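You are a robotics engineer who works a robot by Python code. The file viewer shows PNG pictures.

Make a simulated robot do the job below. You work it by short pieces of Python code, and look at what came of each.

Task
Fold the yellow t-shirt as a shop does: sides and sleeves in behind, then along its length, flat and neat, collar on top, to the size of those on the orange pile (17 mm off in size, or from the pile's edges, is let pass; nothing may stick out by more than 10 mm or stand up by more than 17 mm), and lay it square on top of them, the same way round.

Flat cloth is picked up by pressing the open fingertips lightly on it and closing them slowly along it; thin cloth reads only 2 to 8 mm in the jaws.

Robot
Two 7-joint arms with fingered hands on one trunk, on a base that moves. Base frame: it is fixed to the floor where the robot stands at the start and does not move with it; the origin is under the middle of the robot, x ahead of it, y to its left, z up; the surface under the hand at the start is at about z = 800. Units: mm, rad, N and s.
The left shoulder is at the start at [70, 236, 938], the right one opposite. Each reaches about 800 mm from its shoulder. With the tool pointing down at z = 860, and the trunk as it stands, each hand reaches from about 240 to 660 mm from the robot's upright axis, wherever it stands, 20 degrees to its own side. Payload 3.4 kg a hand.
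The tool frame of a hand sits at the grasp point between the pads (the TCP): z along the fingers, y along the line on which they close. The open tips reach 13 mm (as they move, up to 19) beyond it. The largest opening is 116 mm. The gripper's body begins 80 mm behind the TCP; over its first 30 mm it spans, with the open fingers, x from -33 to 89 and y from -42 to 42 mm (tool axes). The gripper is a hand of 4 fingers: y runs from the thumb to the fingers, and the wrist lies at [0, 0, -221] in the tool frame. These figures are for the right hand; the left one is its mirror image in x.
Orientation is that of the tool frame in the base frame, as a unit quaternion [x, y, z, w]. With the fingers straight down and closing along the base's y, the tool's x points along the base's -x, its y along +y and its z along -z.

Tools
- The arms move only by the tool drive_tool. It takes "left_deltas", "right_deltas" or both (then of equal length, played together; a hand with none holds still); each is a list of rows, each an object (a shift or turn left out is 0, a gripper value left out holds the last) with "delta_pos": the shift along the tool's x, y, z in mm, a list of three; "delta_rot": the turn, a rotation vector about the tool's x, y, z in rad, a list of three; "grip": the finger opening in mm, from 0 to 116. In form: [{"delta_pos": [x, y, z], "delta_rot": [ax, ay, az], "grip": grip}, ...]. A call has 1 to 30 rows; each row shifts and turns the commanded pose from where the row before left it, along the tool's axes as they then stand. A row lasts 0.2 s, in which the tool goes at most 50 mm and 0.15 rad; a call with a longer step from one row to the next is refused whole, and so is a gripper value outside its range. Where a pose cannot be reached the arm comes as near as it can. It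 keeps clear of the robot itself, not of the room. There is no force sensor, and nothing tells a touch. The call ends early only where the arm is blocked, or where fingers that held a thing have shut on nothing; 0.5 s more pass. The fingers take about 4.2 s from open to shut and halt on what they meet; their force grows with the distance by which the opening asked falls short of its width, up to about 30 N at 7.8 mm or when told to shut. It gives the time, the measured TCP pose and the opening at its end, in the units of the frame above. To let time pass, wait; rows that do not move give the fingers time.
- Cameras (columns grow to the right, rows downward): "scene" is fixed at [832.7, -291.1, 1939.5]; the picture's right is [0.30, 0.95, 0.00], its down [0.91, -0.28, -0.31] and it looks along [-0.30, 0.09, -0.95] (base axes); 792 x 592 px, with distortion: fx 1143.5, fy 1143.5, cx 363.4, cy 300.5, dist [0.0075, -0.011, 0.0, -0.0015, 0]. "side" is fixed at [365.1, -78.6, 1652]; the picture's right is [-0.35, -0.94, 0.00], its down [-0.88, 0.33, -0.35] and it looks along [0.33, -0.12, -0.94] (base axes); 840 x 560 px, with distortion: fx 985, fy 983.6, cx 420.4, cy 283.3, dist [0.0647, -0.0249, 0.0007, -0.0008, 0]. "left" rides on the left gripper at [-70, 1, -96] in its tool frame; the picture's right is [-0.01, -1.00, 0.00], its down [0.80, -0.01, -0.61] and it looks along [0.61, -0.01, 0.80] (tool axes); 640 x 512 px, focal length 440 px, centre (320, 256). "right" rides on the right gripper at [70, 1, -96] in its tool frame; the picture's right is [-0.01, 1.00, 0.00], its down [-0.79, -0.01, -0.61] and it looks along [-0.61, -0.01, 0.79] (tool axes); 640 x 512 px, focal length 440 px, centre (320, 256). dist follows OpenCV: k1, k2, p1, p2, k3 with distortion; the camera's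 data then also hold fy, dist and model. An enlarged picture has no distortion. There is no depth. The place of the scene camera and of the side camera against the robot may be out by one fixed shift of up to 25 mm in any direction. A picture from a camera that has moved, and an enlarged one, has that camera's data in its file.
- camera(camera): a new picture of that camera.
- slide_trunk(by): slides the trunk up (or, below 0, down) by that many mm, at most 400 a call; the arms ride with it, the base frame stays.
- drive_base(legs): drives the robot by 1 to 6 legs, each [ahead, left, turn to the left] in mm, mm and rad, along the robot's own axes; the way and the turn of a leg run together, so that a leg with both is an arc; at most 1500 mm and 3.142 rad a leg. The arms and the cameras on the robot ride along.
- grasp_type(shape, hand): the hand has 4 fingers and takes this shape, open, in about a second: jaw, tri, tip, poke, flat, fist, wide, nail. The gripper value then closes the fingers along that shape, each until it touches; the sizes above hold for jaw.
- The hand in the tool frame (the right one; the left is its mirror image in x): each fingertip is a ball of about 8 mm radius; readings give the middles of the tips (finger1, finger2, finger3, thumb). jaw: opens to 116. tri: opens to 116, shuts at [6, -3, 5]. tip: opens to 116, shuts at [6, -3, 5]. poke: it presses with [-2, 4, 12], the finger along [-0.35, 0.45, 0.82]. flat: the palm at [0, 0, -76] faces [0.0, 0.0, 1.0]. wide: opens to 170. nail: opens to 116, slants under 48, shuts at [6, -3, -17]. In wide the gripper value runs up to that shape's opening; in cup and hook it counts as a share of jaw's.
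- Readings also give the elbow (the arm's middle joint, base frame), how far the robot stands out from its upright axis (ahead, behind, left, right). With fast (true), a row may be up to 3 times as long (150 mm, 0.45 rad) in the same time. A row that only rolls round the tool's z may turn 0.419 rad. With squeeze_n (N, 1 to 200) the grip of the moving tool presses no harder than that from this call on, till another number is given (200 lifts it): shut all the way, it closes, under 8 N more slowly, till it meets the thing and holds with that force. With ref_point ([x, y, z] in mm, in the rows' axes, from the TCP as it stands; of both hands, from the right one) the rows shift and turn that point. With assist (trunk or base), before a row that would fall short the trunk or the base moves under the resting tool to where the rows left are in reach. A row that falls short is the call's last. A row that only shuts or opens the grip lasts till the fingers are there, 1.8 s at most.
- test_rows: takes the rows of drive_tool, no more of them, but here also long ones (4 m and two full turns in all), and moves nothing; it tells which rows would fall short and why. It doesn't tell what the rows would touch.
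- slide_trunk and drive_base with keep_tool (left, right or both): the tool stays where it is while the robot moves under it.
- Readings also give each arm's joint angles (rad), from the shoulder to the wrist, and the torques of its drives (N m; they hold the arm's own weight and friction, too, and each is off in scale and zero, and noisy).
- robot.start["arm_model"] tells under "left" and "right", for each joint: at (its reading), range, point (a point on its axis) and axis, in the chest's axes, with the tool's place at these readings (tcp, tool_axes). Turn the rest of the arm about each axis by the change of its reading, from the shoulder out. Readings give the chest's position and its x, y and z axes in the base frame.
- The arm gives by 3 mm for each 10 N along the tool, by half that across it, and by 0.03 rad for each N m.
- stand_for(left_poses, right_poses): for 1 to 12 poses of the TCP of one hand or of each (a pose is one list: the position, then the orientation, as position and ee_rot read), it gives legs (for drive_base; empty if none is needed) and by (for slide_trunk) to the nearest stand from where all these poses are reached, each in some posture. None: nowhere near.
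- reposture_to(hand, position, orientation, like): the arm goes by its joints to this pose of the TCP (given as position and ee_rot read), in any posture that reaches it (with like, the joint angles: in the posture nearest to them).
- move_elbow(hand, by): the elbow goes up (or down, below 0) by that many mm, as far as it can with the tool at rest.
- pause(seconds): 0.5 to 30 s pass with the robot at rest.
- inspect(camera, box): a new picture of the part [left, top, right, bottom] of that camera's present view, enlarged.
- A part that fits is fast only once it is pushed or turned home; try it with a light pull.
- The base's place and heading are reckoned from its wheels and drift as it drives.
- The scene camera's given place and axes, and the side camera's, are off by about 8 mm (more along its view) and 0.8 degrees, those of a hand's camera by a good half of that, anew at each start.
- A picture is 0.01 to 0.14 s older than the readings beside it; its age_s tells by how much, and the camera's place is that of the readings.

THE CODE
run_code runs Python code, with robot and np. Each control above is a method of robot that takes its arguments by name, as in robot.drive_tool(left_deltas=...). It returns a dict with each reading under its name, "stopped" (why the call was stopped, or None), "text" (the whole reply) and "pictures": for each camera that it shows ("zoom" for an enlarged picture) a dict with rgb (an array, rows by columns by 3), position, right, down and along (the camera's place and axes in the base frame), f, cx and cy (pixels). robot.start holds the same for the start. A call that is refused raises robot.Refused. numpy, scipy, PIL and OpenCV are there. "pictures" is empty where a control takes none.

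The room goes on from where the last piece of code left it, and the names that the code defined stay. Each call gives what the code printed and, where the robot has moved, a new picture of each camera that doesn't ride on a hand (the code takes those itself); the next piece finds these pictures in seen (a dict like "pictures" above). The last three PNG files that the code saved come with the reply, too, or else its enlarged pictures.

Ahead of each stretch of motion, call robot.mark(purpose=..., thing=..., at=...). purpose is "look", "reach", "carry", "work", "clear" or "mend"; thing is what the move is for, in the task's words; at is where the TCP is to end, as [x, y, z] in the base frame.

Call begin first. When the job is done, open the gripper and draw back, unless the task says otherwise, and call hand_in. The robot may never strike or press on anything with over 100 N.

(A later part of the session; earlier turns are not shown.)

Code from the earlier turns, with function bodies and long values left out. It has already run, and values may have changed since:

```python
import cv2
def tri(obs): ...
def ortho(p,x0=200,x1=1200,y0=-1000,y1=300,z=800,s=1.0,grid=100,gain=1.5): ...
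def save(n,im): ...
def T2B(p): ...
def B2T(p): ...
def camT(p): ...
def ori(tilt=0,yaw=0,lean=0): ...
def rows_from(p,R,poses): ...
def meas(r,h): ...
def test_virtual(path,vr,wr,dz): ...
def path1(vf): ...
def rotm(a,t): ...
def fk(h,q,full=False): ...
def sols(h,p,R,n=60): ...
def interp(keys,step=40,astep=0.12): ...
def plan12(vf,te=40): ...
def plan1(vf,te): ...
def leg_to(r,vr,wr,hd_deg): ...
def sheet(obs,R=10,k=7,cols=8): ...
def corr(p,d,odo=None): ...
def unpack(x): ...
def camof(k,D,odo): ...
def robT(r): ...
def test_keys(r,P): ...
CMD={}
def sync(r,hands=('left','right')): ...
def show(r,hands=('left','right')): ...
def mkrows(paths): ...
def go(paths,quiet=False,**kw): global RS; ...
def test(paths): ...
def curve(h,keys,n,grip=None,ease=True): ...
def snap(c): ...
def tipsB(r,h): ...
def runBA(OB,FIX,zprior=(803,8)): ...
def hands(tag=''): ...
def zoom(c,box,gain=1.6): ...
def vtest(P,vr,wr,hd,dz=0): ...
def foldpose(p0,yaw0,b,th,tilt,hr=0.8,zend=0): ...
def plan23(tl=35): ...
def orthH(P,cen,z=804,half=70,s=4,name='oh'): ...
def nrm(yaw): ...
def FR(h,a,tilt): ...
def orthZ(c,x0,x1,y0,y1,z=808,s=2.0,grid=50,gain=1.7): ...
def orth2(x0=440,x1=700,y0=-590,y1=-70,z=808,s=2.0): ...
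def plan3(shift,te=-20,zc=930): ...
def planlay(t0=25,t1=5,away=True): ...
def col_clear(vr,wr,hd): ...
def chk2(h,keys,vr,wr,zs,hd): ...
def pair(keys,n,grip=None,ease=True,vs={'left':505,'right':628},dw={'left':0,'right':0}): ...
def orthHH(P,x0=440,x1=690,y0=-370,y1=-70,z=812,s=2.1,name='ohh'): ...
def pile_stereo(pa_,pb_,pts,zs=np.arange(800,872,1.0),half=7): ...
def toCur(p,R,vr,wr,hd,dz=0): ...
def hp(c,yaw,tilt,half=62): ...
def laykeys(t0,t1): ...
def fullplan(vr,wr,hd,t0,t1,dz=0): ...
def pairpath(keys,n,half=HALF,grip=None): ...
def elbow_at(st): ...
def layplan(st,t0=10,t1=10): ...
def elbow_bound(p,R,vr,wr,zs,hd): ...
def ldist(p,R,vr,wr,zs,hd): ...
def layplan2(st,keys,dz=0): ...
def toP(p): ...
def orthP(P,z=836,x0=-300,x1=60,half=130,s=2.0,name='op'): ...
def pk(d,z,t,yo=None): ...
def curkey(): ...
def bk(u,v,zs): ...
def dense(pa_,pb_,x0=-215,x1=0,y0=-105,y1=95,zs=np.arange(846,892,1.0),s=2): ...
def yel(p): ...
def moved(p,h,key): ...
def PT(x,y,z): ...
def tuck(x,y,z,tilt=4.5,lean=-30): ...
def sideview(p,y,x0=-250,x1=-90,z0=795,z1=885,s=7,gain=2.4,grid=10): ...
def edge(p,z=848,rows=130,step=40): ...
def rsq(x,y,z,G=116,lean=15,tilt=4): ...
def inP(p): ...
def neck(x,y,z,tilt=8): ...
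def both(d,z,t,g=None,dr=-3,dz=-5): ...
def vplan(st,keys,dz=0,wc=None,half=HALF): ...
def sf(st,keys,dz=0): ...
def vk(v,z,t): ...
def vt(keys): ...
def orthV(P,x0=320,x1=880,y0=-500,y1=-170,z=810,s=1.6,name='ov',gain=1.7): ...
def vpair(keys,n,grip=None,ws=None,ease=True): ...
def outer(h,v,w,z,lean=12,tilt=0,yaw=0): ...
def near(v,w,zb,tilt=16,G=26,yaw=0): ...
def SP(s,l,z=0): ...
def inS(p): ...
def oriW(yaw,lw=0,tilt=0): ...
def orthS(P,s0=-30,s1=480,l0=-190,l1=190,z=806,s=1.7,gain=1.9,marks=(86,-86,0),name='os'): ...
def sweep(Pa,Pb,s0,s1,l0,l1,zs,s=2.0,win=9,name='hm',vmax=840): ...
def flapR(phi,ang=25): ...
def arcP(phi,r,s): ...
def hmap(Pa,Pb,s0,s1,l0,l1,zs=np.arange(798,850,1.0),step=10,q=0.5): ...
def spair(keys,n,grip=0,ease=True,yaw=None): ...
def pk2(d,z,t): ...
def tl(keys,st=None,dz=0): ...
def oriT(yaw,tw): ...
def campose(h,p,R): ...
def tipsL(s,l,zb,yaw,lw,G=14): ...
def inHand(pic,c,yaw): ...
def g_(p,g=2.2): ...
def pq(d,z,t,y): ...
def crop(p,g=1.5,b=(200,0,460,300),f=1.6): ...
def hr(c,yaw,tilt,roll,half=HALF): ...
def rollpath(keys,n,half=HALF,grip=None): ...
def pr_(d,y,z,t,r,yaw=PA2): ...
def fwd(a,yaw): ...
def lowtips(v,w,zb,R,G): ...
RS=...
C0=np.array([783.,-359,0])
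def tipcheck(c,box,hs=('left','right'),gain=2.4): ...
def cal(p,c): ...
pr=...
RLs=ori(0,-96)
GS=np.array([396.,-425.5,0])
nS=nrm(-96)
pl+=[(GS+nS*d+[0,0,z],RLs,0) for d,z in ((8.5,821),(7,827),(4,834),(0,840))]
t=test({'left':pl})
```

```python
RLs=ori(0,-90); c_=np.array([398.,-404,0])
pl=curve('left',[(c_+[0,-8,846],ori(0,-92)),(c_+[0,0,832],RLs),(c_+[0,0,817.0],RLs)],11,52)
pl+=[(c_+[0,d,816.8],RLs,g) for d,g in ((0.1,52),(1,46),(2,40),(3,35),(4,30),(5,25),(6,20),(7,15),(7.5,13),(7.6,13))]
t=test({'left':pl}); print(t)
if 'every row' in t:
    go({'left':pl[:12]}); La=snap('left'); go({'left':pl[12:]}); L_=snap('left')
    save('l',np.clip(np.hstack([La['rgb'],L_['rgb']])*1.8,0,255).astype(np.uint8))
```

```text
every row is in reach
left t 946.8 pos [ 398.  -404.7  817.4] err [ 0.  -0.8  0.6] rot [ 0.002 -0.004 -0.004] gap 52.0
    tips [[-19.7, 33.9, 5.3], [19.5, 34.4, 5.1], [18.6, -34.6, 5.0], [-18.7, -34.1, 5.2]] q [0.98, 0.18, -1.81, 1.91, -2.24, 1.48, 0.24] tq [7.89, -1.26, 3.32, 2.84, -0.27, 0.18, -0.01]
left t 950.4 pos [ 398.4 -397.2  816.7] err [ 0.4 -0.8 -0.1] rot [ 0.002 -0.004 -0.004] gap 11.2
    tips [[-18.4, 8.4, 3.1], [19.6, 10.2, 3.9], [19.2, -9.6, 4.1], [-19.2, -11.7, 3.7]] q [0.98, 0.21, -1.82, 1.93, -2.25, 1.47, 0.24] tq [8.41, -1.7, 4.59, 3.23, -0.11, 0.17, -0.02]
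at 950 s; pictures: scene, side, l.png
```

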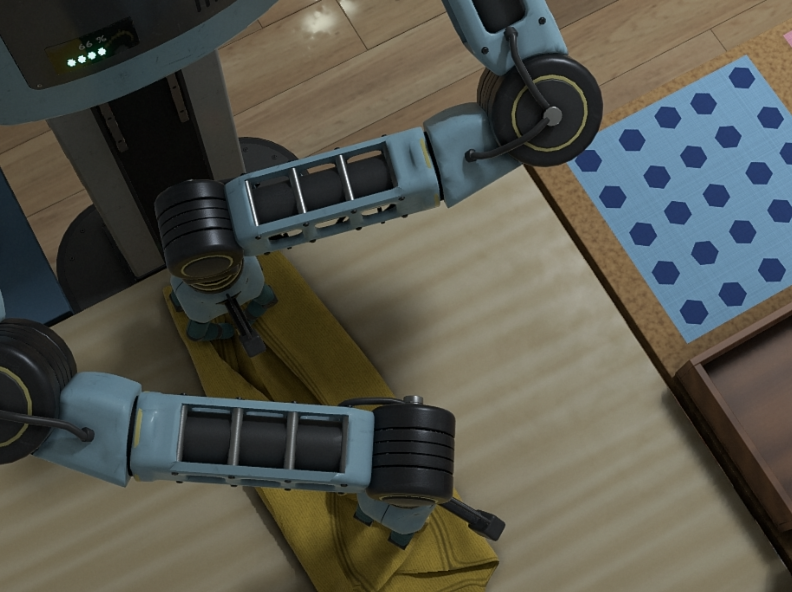

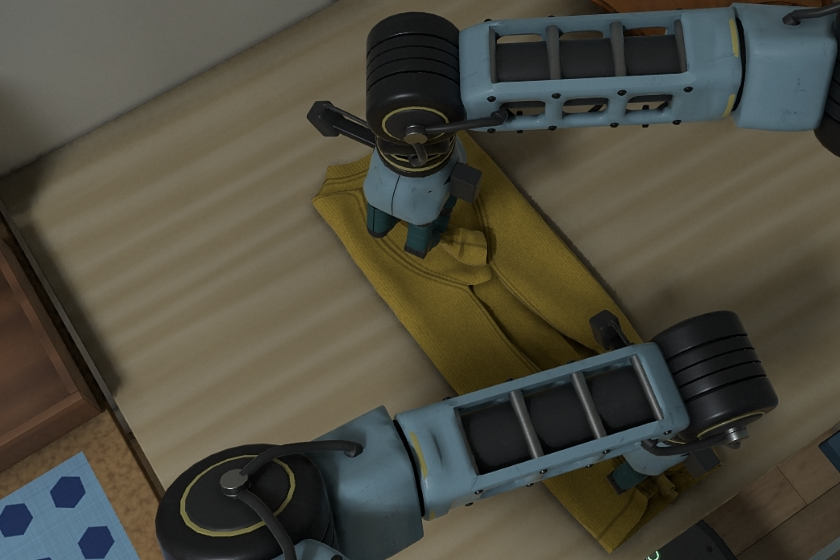

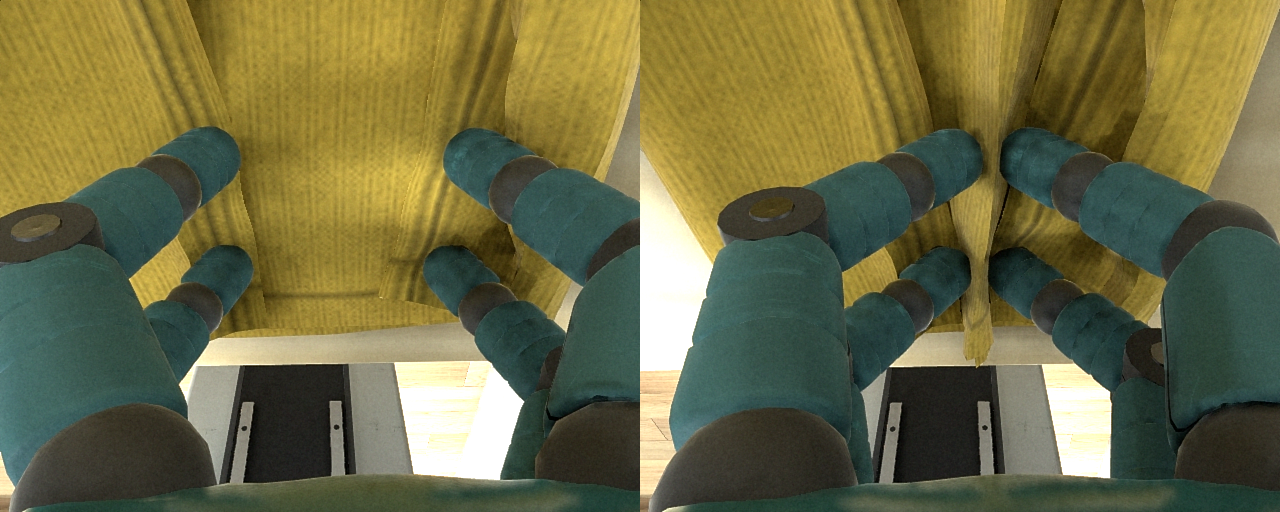

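```python
import inspect as _insp, linecache
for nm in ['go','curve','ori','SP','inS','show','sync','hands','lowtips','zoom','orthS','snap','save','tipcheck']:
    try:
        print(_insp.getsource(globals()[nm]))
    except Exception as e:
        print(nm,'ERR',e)
ks=[k for k in linecache.cache if k.startswith('code')]
ks.sort(key=lambda k:int(k[4:]) if k[4:].isdigit() else 0)
print(ks[-5:])
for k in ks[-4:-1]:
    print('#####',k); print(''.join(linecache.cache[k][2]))
```

```text
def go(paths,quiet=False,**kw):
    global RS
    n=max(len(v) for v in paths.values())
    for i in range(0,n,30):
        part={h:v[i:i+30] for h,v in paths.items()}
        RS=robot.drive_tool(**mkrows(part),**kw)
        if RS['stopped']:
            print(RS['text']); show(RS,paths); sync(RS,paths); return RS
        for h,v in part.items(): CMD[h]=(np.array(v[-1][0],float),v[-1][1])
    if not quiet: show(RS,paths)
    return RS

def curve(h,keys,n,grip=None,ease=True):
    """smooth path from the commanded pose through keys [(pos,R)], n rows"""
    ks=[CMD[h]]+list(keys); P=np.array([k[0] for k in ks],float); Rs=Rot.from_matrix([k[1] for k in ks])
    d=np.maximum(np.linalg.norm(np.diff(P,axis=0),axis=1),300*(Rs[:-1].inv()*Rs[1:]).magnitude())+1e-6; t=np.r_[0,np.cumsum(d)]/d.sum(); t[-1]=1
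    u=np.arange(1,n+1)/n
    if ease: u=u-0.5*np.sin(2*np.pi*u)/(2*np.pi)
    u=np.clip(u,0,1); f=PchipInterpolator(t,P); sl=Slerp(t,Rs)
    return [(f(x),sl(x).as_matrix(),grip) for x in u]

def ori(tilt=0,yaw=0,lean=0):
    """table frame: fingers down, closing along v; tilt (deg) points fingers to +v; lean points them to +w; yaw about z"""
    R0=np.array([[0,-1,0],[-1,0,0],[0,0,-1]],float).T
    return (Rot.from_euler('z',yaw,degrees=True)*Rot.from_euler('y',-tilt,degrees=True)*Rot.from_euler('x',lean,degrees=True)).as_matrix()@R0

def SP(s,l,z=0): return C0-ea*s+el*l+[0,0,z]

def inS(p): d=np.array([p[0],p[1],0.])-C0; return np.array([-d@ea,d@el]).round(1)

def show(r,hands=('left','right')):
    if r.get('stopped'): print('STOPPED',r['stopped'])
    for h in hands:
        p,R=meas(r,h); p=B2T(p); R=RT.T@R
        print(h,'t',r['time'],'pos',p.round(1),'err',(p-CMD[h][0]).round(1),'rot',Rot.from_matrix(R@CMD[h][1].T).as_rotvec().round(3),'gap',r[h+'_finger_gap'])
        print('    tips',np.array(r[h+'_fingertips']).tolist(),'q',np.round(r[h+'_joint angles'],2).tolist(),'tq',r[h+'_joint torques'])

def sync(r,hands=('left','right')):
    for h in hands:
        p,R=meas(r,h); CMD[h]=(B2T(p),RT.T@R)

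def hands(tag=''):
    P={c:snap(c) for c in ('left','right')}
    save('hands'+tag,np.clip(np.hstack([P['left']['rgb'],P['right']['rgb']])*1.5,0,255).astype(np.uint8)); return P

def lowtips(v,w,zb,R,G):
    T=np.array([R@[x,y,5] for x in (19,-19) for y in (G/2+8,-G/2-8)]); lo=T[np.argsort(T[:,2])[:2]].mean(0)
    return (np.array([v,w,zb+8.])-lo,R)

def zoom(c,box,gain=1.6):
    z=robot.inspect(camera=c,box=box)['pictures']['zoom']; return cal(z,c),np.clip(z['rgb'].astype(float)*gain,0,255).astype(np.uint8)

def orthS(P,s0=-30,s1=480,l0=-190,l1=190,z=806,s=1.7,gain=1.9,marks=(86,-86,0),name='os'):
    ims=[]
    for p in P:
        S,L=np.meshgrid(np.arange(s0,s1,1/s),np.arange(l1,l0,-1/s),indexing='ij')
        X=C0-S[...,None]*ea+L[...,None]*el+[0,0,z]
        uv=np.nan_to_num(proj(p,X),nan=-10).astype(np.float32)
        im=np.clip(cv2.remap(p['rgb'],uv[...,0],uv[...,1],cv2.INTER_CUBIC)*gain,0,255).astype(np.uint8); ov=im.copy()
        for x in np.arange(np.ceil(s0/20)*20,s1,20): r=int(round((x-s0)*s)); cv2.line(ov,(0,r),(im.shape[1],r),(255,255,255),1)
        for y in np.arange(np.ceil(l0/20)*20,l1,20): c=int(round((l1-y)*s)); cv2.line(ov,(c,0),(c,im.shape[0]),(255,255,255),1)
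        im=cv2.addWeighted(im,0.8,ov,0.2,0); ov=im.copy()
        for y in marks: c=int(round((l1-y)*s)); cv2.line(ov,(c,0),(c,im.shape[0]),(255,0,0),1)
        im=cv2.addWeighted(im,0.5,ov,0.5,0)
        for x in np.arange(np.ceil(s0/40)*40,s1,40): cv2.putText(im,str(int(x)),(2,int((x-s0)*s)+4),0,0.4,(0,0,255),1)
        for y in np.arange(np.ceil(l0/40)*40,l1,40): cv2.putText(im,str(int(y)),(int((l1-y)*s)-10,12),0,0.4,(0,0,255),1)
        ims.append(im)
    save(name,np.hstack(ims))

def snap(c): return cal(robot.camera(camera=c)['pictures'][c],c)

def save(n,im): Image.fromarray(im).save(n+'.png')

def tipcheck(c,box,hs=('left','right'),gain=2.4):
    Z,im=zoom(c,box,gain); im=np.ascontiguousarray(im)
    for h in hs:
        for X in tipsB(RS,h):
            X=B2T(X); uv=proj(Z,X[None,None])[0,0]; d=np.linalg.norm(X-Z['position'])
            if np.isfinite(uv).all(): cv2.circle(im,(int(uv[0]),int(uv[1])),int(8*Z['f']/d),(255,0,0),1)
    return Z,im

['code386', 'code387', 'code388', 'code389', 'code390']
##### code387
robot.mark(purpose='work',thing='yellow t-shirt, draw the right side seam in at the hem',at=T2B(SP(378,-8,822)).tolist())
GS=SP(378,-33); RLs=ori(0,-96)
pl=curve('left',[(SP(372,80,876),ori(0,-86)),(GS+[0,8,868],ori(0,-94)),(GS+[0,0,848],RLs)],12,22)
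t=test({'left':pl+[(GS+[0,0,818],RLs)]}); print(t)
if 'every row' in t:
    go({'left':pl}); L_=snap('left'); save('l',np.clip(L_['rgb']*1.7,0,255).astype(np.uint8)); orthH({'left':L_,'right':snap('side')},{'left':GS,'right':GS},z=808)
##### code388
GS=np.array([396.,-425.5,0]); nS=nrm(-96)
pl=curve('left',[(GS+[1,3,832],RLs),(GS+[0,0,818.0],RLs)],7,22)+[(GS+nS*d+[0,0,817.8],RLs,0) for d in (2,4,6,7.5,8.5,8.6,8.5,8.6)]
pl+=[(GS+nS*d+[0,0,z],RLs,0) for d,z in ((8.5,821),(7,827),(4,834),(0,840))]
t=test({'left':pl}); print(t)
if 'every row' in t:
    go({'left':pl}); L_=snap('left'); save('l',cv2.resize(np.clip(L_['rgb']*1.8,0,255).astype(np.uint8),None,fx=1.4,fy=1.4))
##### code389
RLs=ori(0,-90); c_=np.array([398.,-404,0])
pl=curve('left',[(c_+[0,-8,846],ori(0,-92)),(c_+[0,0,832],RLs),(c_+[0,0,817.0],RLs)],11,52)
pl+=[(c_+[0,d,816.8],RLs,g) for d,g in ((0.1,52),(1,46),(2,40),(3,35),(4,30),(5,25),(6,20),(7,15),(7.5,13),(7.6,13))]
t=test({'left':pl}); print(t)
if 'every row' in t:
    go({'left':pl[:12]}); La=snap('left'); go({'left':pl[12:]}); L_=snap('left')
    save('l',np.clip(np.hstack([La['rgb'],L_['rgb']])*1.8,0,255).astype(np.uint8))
at 950 s; pictures: none, as the robot has not moved
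```

```python
ZC,imc=zoom('scene',[120,200,560,592],2.2); ZS,ims=zoom('side',[280,70,770,560],2.4)
save('zc',imc); orthS([ZS,ZC],s0=-20,s1=460,l0=-210,l1=130,s=1.9,z=807)
P=hands()
show(RS)
print(inS(CMD['left'][0]),inS(CMD['right'][0]))
```

```text
left t 950.4 pos [ 398.4 -397.2  816.7] err [ 0.4 -0.8 -0.1] rot [ 0.002 -0.004 -0.004] gap 11.2
    tips [[-18.4, 8.4, 3.1], [19.6, 10.2, 3.9], [19.2, -9.6, 4.1], [-19.2, -11.7, 3.7]] q [0.98, 0.21, -1.82, 1.93, -2.25, 1.47, 0.24] tq [8.41, -1.7, 4.59, 3.23, -0.11, 0.17, -0.02]
right t 950.4 pos [ 657.8 -336.5  867.8] err [ 1.7 -1.2 -0.2] rot [ 0.006  0.003 -0.003] gap 0.0
    tips [[19.0, 11.1, 6.2], [-18.8, 7.0, 4.9], [-19.2, -7.2, 5.6], [20.2, -0.7, 2.7]] q [1.09, 0.03, -1.35, 1.07, -2.08, 1.5, -1.1] tq [11.97, -2.57, 4.91, 2.1, -0.07, -0.16, 0.03]
[386.8   0.3] [124.  36.]
at 950 s; pictures: zc.png, os.png, hands.png
```

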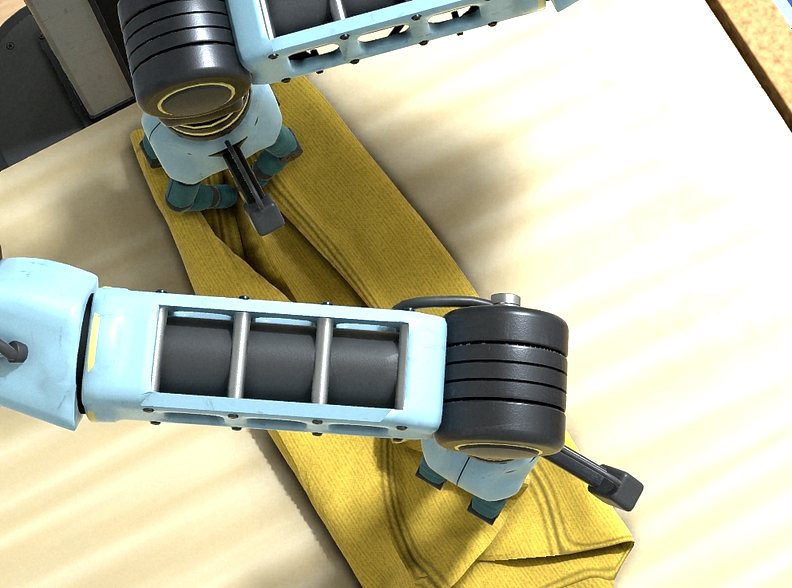

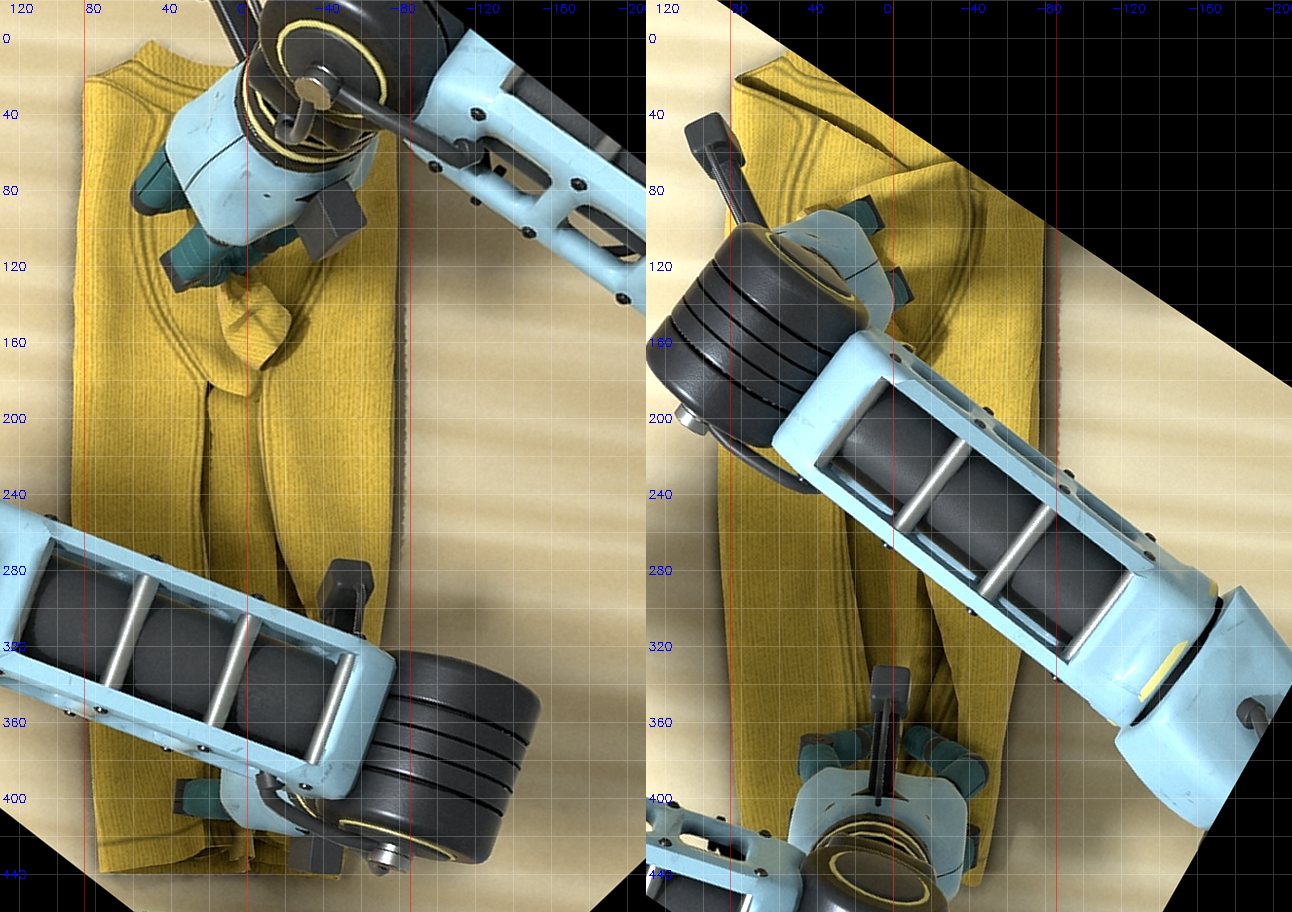

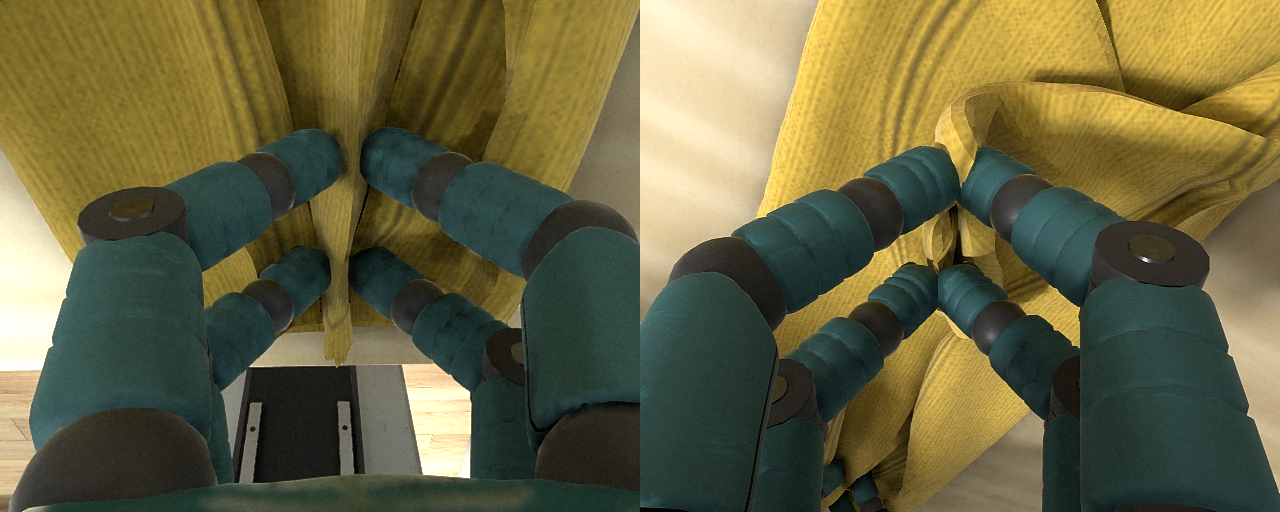

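```python
robot.mark(purpose='mend',thing='yellow t-shirt, spread the ridge at the hem flat again',at=T2B([398,-404,817]).tolist())
RLs=ori(0,-90); c_=np.array([398.,-404,0])
pl=[(c_+[0,d,816.8],RLs,g) for d,g in ((6.8,18),(5.8,23),(4.8,28),(3.8,33),(2.8,38),(1.8,43),(0.8,48),(0.1,53),(0.0,53))]
t=test({'left':pl}); print(t)
if 'every row' in t:
    go({'left':pl}); L_=snap('left')
    save('l',cv2.resize(np.clip(L_['rgb']*1.8,0,255).astype(np.uint8),None,fx=1.5,fy=1.5))
    ZS,ims=zoom('side',[400,130,640,330],2.4); save('zs',ims)
```

```text
every row is in reach
left t 953.6 pos [ 397.9 -404.3  816.2] err [-0.1 -0.3 -0.6] rot [ 0.002 -0.004 -0.004] gap 26.2
    tips [[-19.1, 4.9, -3.1], [19.0, 8.9, -0.8], [19.3, -9.5, -1.1], [-18.5, -15.4, 0.9]] q [0.98, 0.18, -1.82, 1.91, -2.24, 1.48, 0.24] tq [8.1, -2.68, 4.68, 3.71, -0.16, 0.08, 0.03]
at 954 s; pictures: scene, side, l.png, zs.png
```

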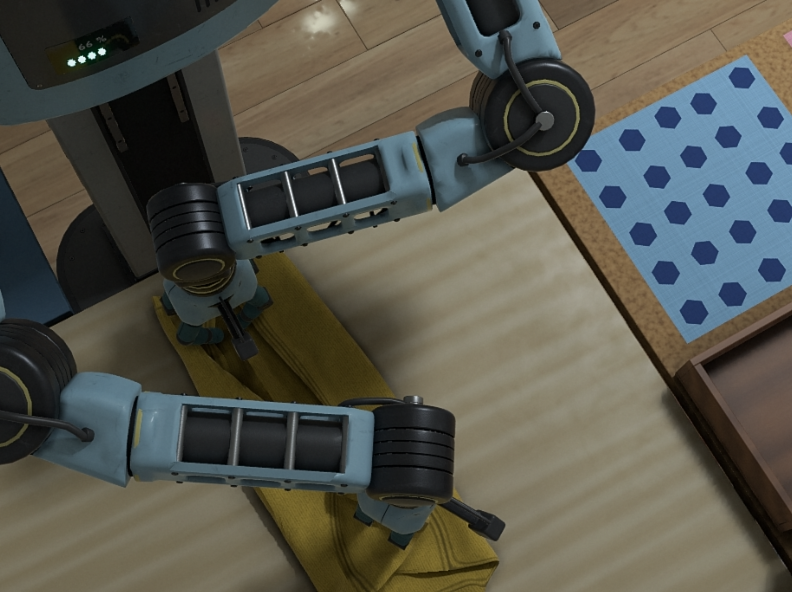

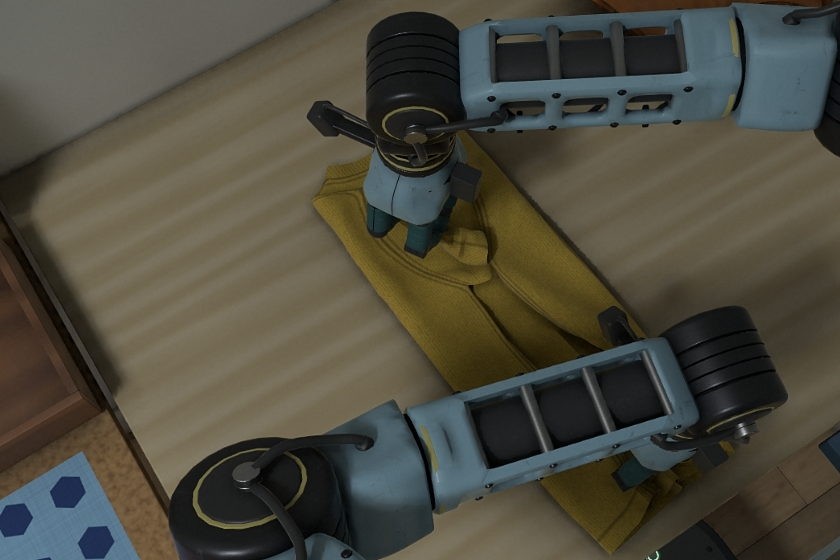

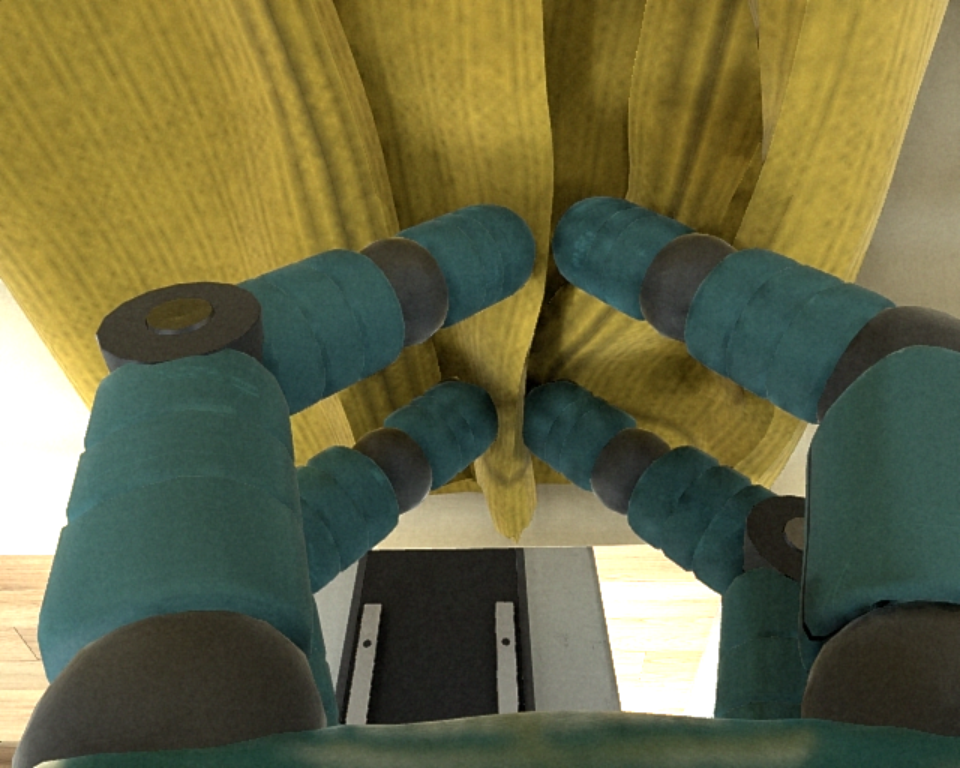

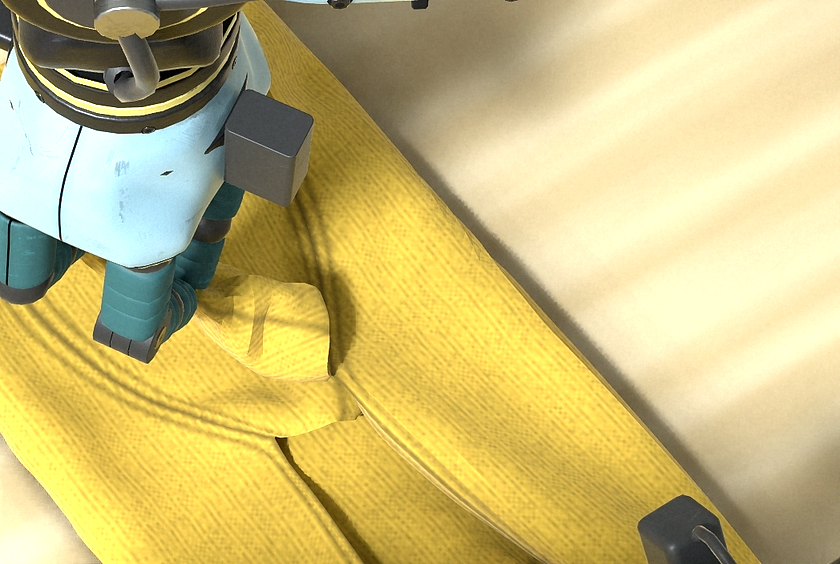

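```python
robot.mark(purpose='work',thing='yellow t-shirt, lay the right sleeve across the back',at=T2B(SP(118,56,846)).tolist())
pr=curve('right',[(SP(120,48,863),ori(0,124)),(SP(117,57,850),ori(0,126))],7,0)
t=test({'right':pr}); print(t)
if 'every row' in t:
    go({'right':pr}); R_=snap('right')
    save('r',cv2.resize(np.clip(R_['rgb']*1.6,0,255).astype(np.uint8),None,fx=1.4,fy=1.4))
    ZC,imc=zoom('scene',[220,380,520,592],2.2); ZS,ims=zoom('side',[290,80,590,320],2.4); save('zs',ims); save('zc',imc)
```

```text
every row is in reach
right t 956.2 pos [ 662.8 -314.3  849.3] err [ 1.8 -0.6 -0.7] rot [ 0.005  0.003 -0.004] gap 0.0
    tips [[19.0, 11.1, 6.2], [-18.8, 7.0, 4.9], [-19.2, -7.2, 5.6], [20.2, -0.7, 2.7]] q [1.09, -0.09, -1.38, 0.88, -2.08, 1.44, -1.22] tq [11.88, -3.57, 4.37, 1.93, -0.15, -0.28, 0.01]
at 956 s; pictures: scene, side, r.png, zs.png, zc.png
```

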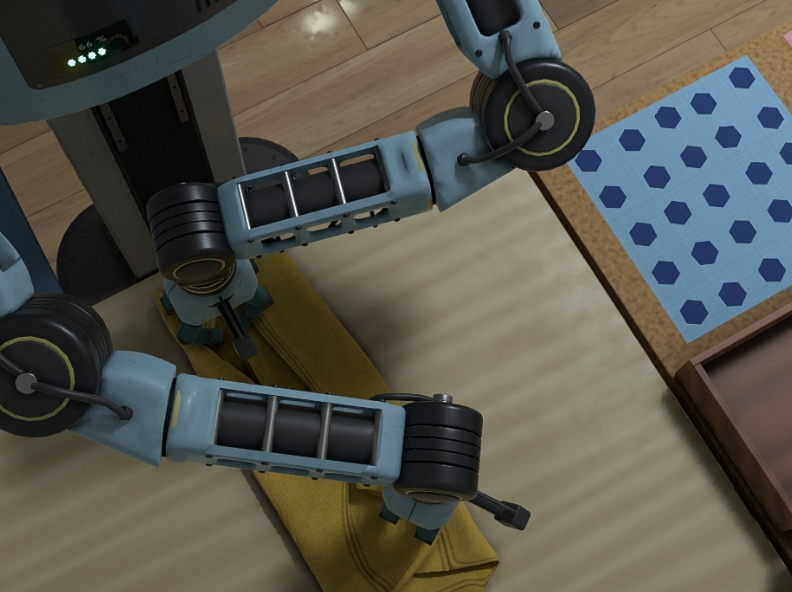

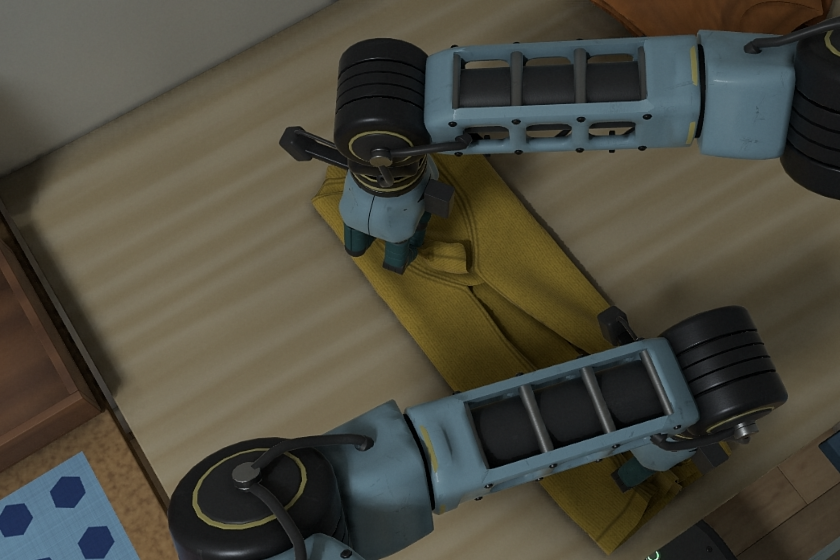

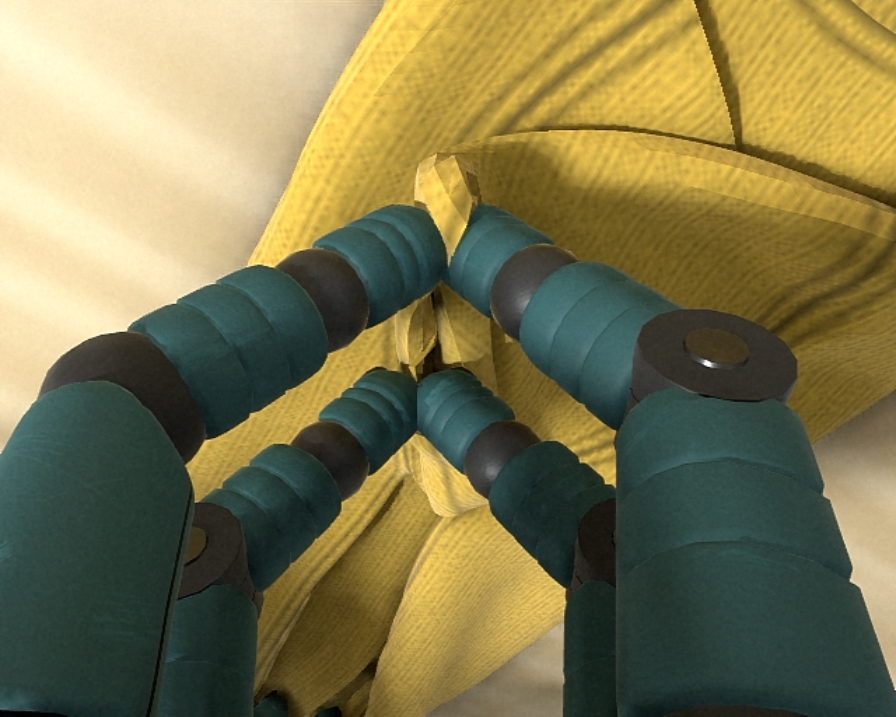

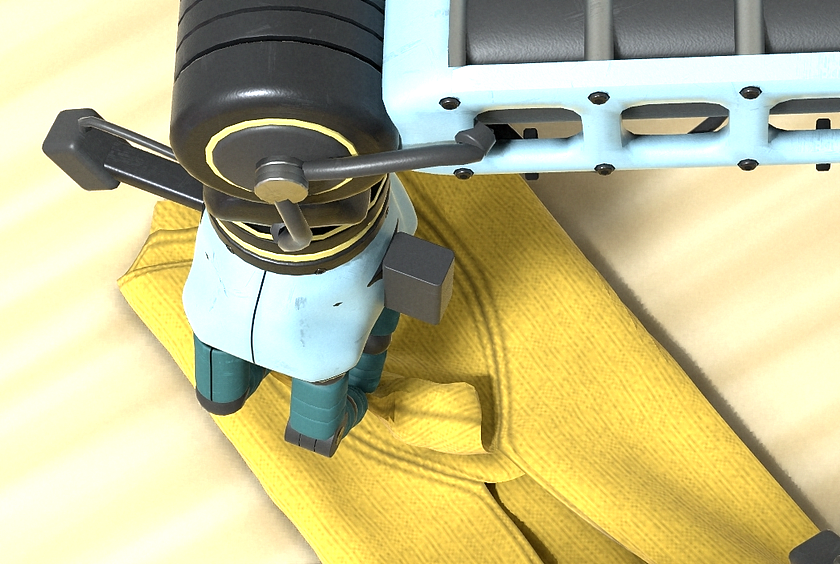

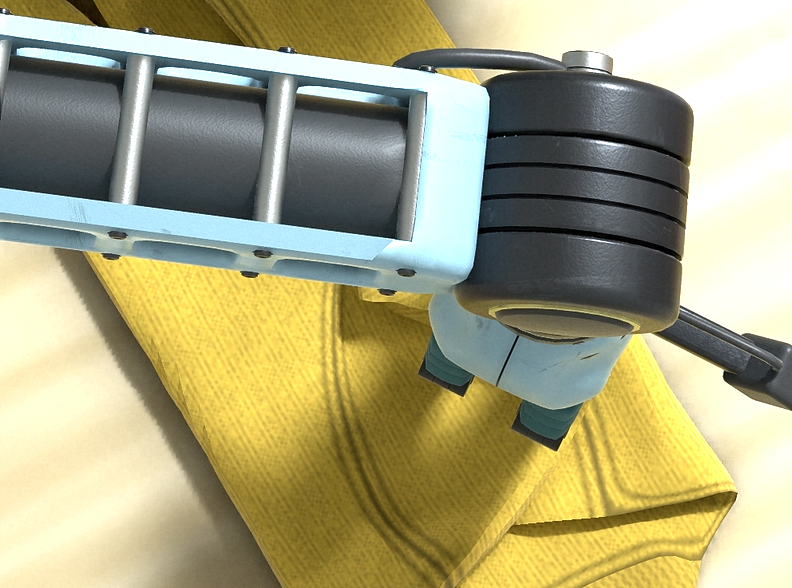

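```python
robot.mark(purpose='clear',thing='yellow t-shirt, let go of the right cuff',at=T2B(SP(128,62,850)).tolist())
Rr=ori(0,126); yv=Rr[:,1]  # +y points outward (to the right)
print(inS(C0+yv*10))
b=SP(120,58,0)
pr=[(SP(118,57.5,844),Rr,0),(SP(119,58,837),Rr,0),(b+[0,0,832],Rr,0)]
pr+=[(b-yv*d+[0,0,z],Rr,g) for d,z,g in ((1,831,12),(3,831,18),(5,831,24),(7,831.5,30),(9,833,34),(10,838,36),(10,846,36),(10,856,36))]
t=test({'right':pr}); print(t)
if 'every row' in t:
    go({'right':pr}); R_=snap('right')
    save('r',cv2.resize(np.clip(R_['rgb']*1.6,0,255).astype(np.uint8),None,fx=1.4,fy=1.4))
    ZC,imc=zoom('scene',[220,380,520,592],2.2); ZS,ims=zoom('side',[290,80,590,320],2.4); save('zs',ims)
```

```text
[-5.1 -8.6]
every row is in reach
right t 959.6 pos [ 653.8 -304.8  855.1] err [ 1.7  0.1 -0.9] rot [ 0.004  0.003 -0.002] gap 34.7
    tips [[18.7, 26.1, 5.3], [-18.9, 25.8, 5.1], [-19.6, -26.2, 4.6], [18.8, -25.8, 4.7]] q [1.1, -0.1, -1.39, 0.92, -2.08, 1.45, -1.18] tq [12.11, -2.57, 4.49, 2.12, -0.06, -0.04, 0.11]
at 960 s; pictures: scene, side, r.png, zs.png
```

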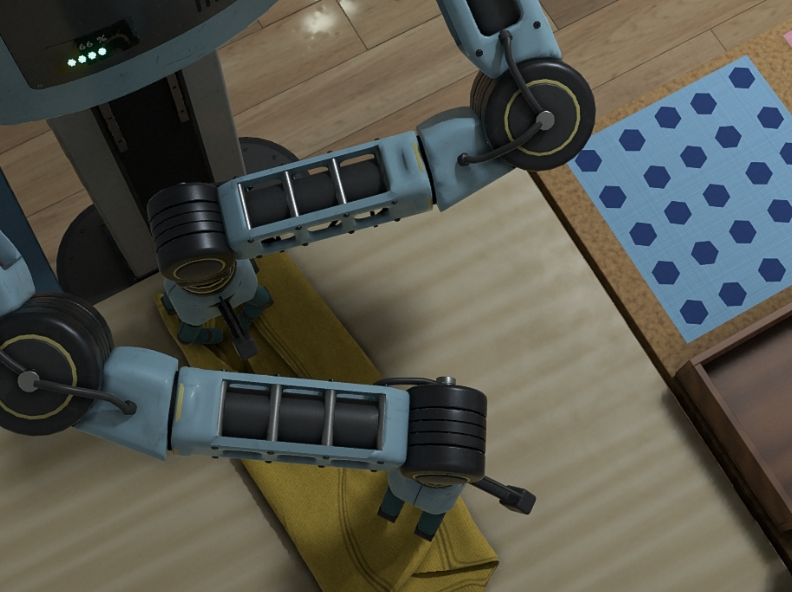

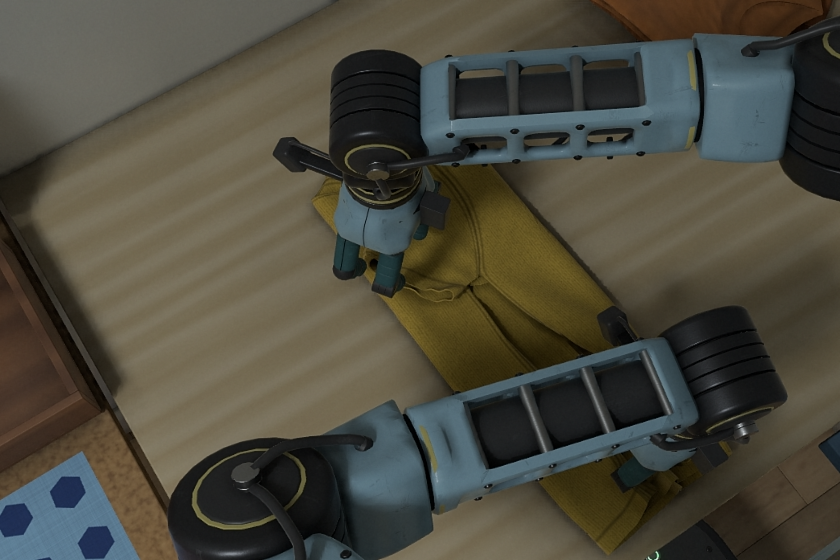

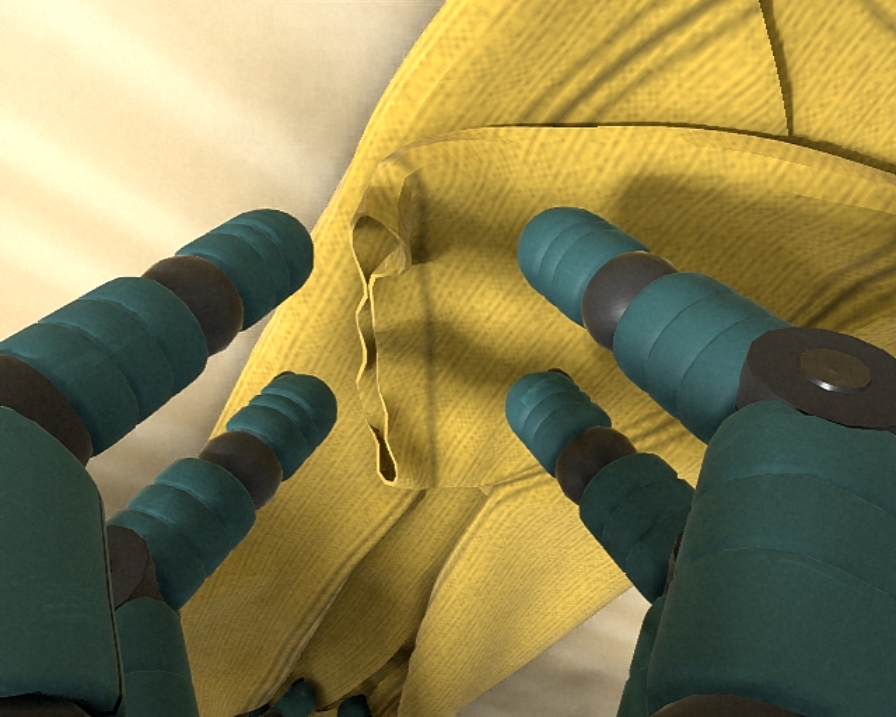

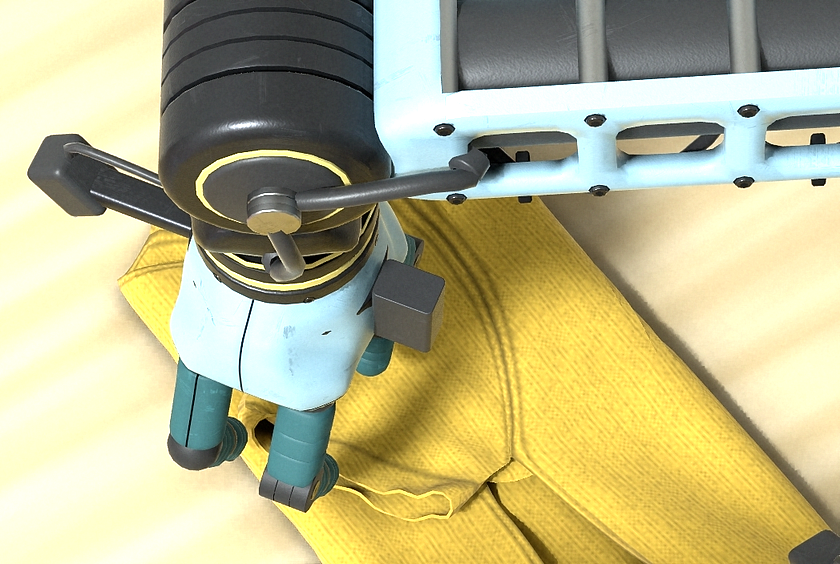

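```python
R_=snap('right'); ZS,ims=zoom('side',[300,150,520,330],2.4); save('zs',ims)
orthS([R_,ZS],s0=20,s1=240,l0=-110,l1=130,s=2.6,z=818,gain=1.7)
save('r',cv2.resize(np.clip(R_['rgb']*1.6,0,255).astype(np.uint8),None,fx=1.4,fy=1.4))
```

```text
at 960 s; pictures: zs.png, os.png, r.png
```

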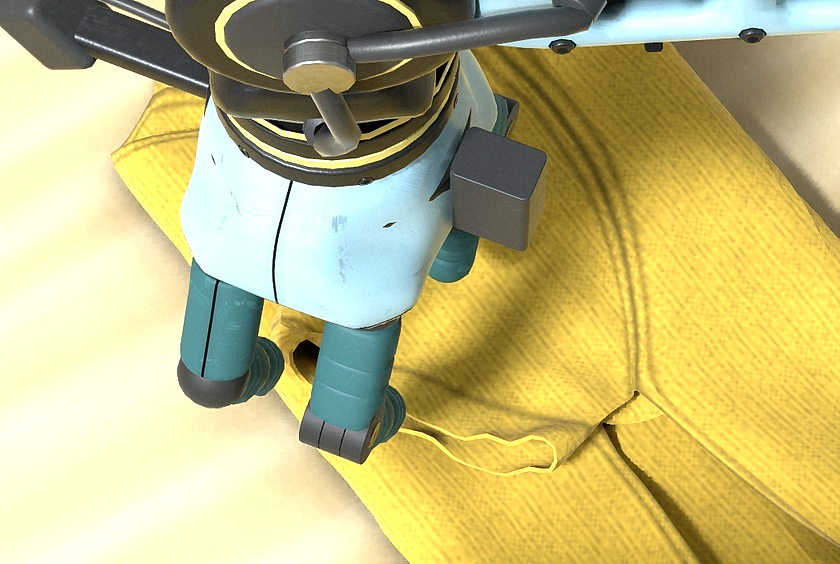

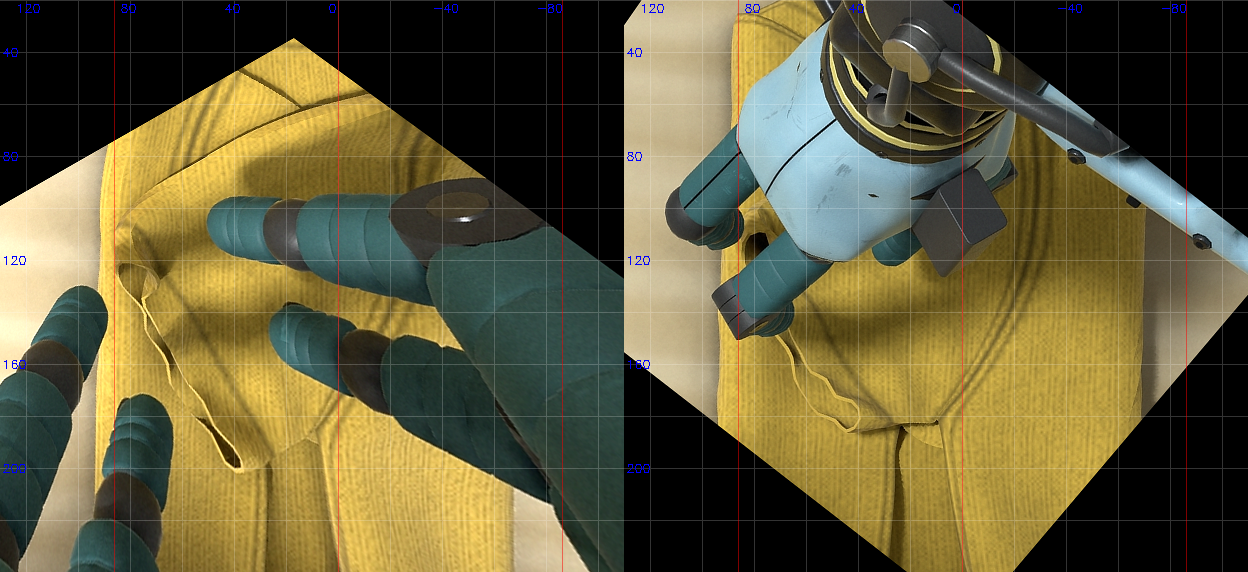

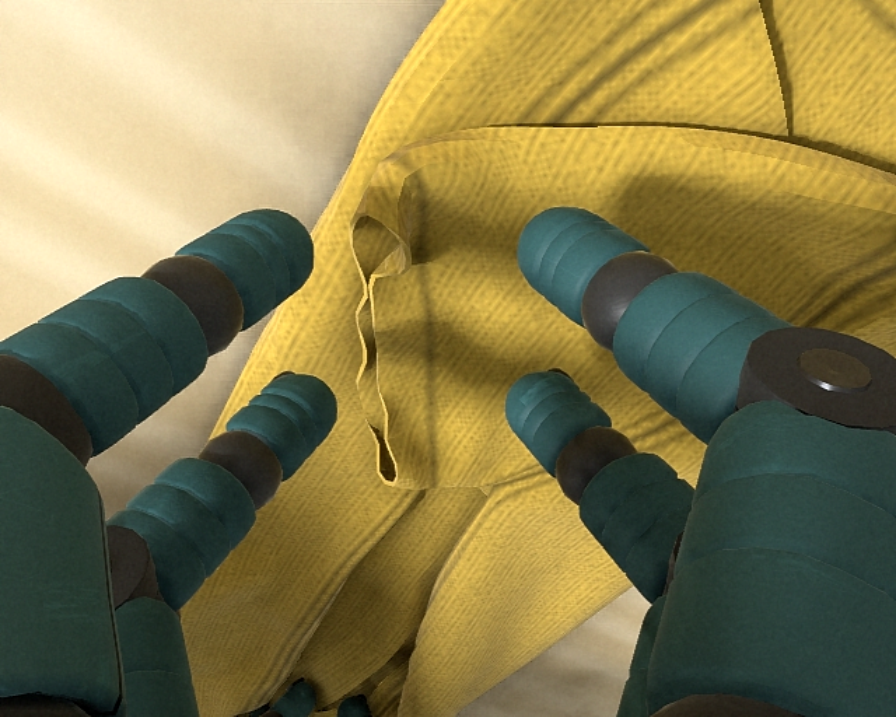

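```python
robot.mark(purpose='reach',thing='yellow t-shirt, right flap at the armhole (left hand pins the left flap)',at=T2B(SP(95,-38,872)).tolist())
c_=np.array([398.,-404,0])
pl=[(c_+[0,0,z],RLs,53) for z in (818,819.5,821,823,827,834,845)]
go({'left':pl})
La=snap('left')
pl=curve('left',[(SP(370,15,866),ori(0,-89)),(SP(290,60,868),ori(0,-86)),(SP(232,70,850),ori(0,-84.4))],12,0)
pr=curve('right',[(SP(120,45,872),ori(0,120)),(SP(95,-10,880),ori(0,104)),(SP(90,-38,874),ori(0,96))],12,0)
t=test({'left':pl,'right':pr}); print(t)
if 'every row' in t:
    go({'left':pl,'right':pr}); P=hands()
    save('l',np.clip(La['rgb']*1.8,0,255).astype(np.uint8))
    orthS([P['right'],P['left']],s0=-20,s1=460,l0=-130,l1=130,s=1.9,z=810,gain=1.7)
```

```text
left t 961.5 pos [ 397.8 -404.8  844.1] err [-0.2 -0.8 -0.9] rot [ 0.002 -0.004 -0.004] gap 52.2
    tips [[-19.2, 34.4, 4.9], [18.7, 33.6, 4.6], [18.8, -33.8, 5.2], [-19.2, -33.4, 5.3]] q [1.02, 0.19, -1.77, 1.98, -2.2, 1.53, 0.26] tq [9.25, -2.56, 5.3, 3.25, -0.07, 0.12, -0.01]
every row is in reach
left t 964.5 pos [ 545.6 -312.9  849.6] err [ 0.3 -0.9 -0.4] rot [ 0.002  0.002 -0.005] gap 0.0
    tips [[-19.0, 5.2, 5.0], [18.2, 5.0, 5.3], [18.7, -7.7, 5.1], [-18.9, -6.0, 5.4]] q [1.13, 0.48, -1.64, 1.8, -2.02, 1.41, -0.13] tq [12.07, -0.64, 5.58, 2.74, -0.21, 0.06, 0.03]
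right t 964.5 pos [ 698.4 -405.7  873.9] err [ 1.3 -0.1 -0.1] rot [ 0.004 -0.     0.   ] gap 0.0
    tips [[19.5, 7.5, 5.6], [-18.6, 6.0, 5.0], [-19.6, -6.0, 5.0], [19.1, -4.2, 3.9]] q [1.09, 0.16, -1.26, 1.07, -2.09, 1.52, -0.82] tq [12.71, -1.81, 4.92, 2.14, -0.08, -0.11, 0.03]
at 964 s; pictures: scene, side, hands.png, l.png, os.png
```

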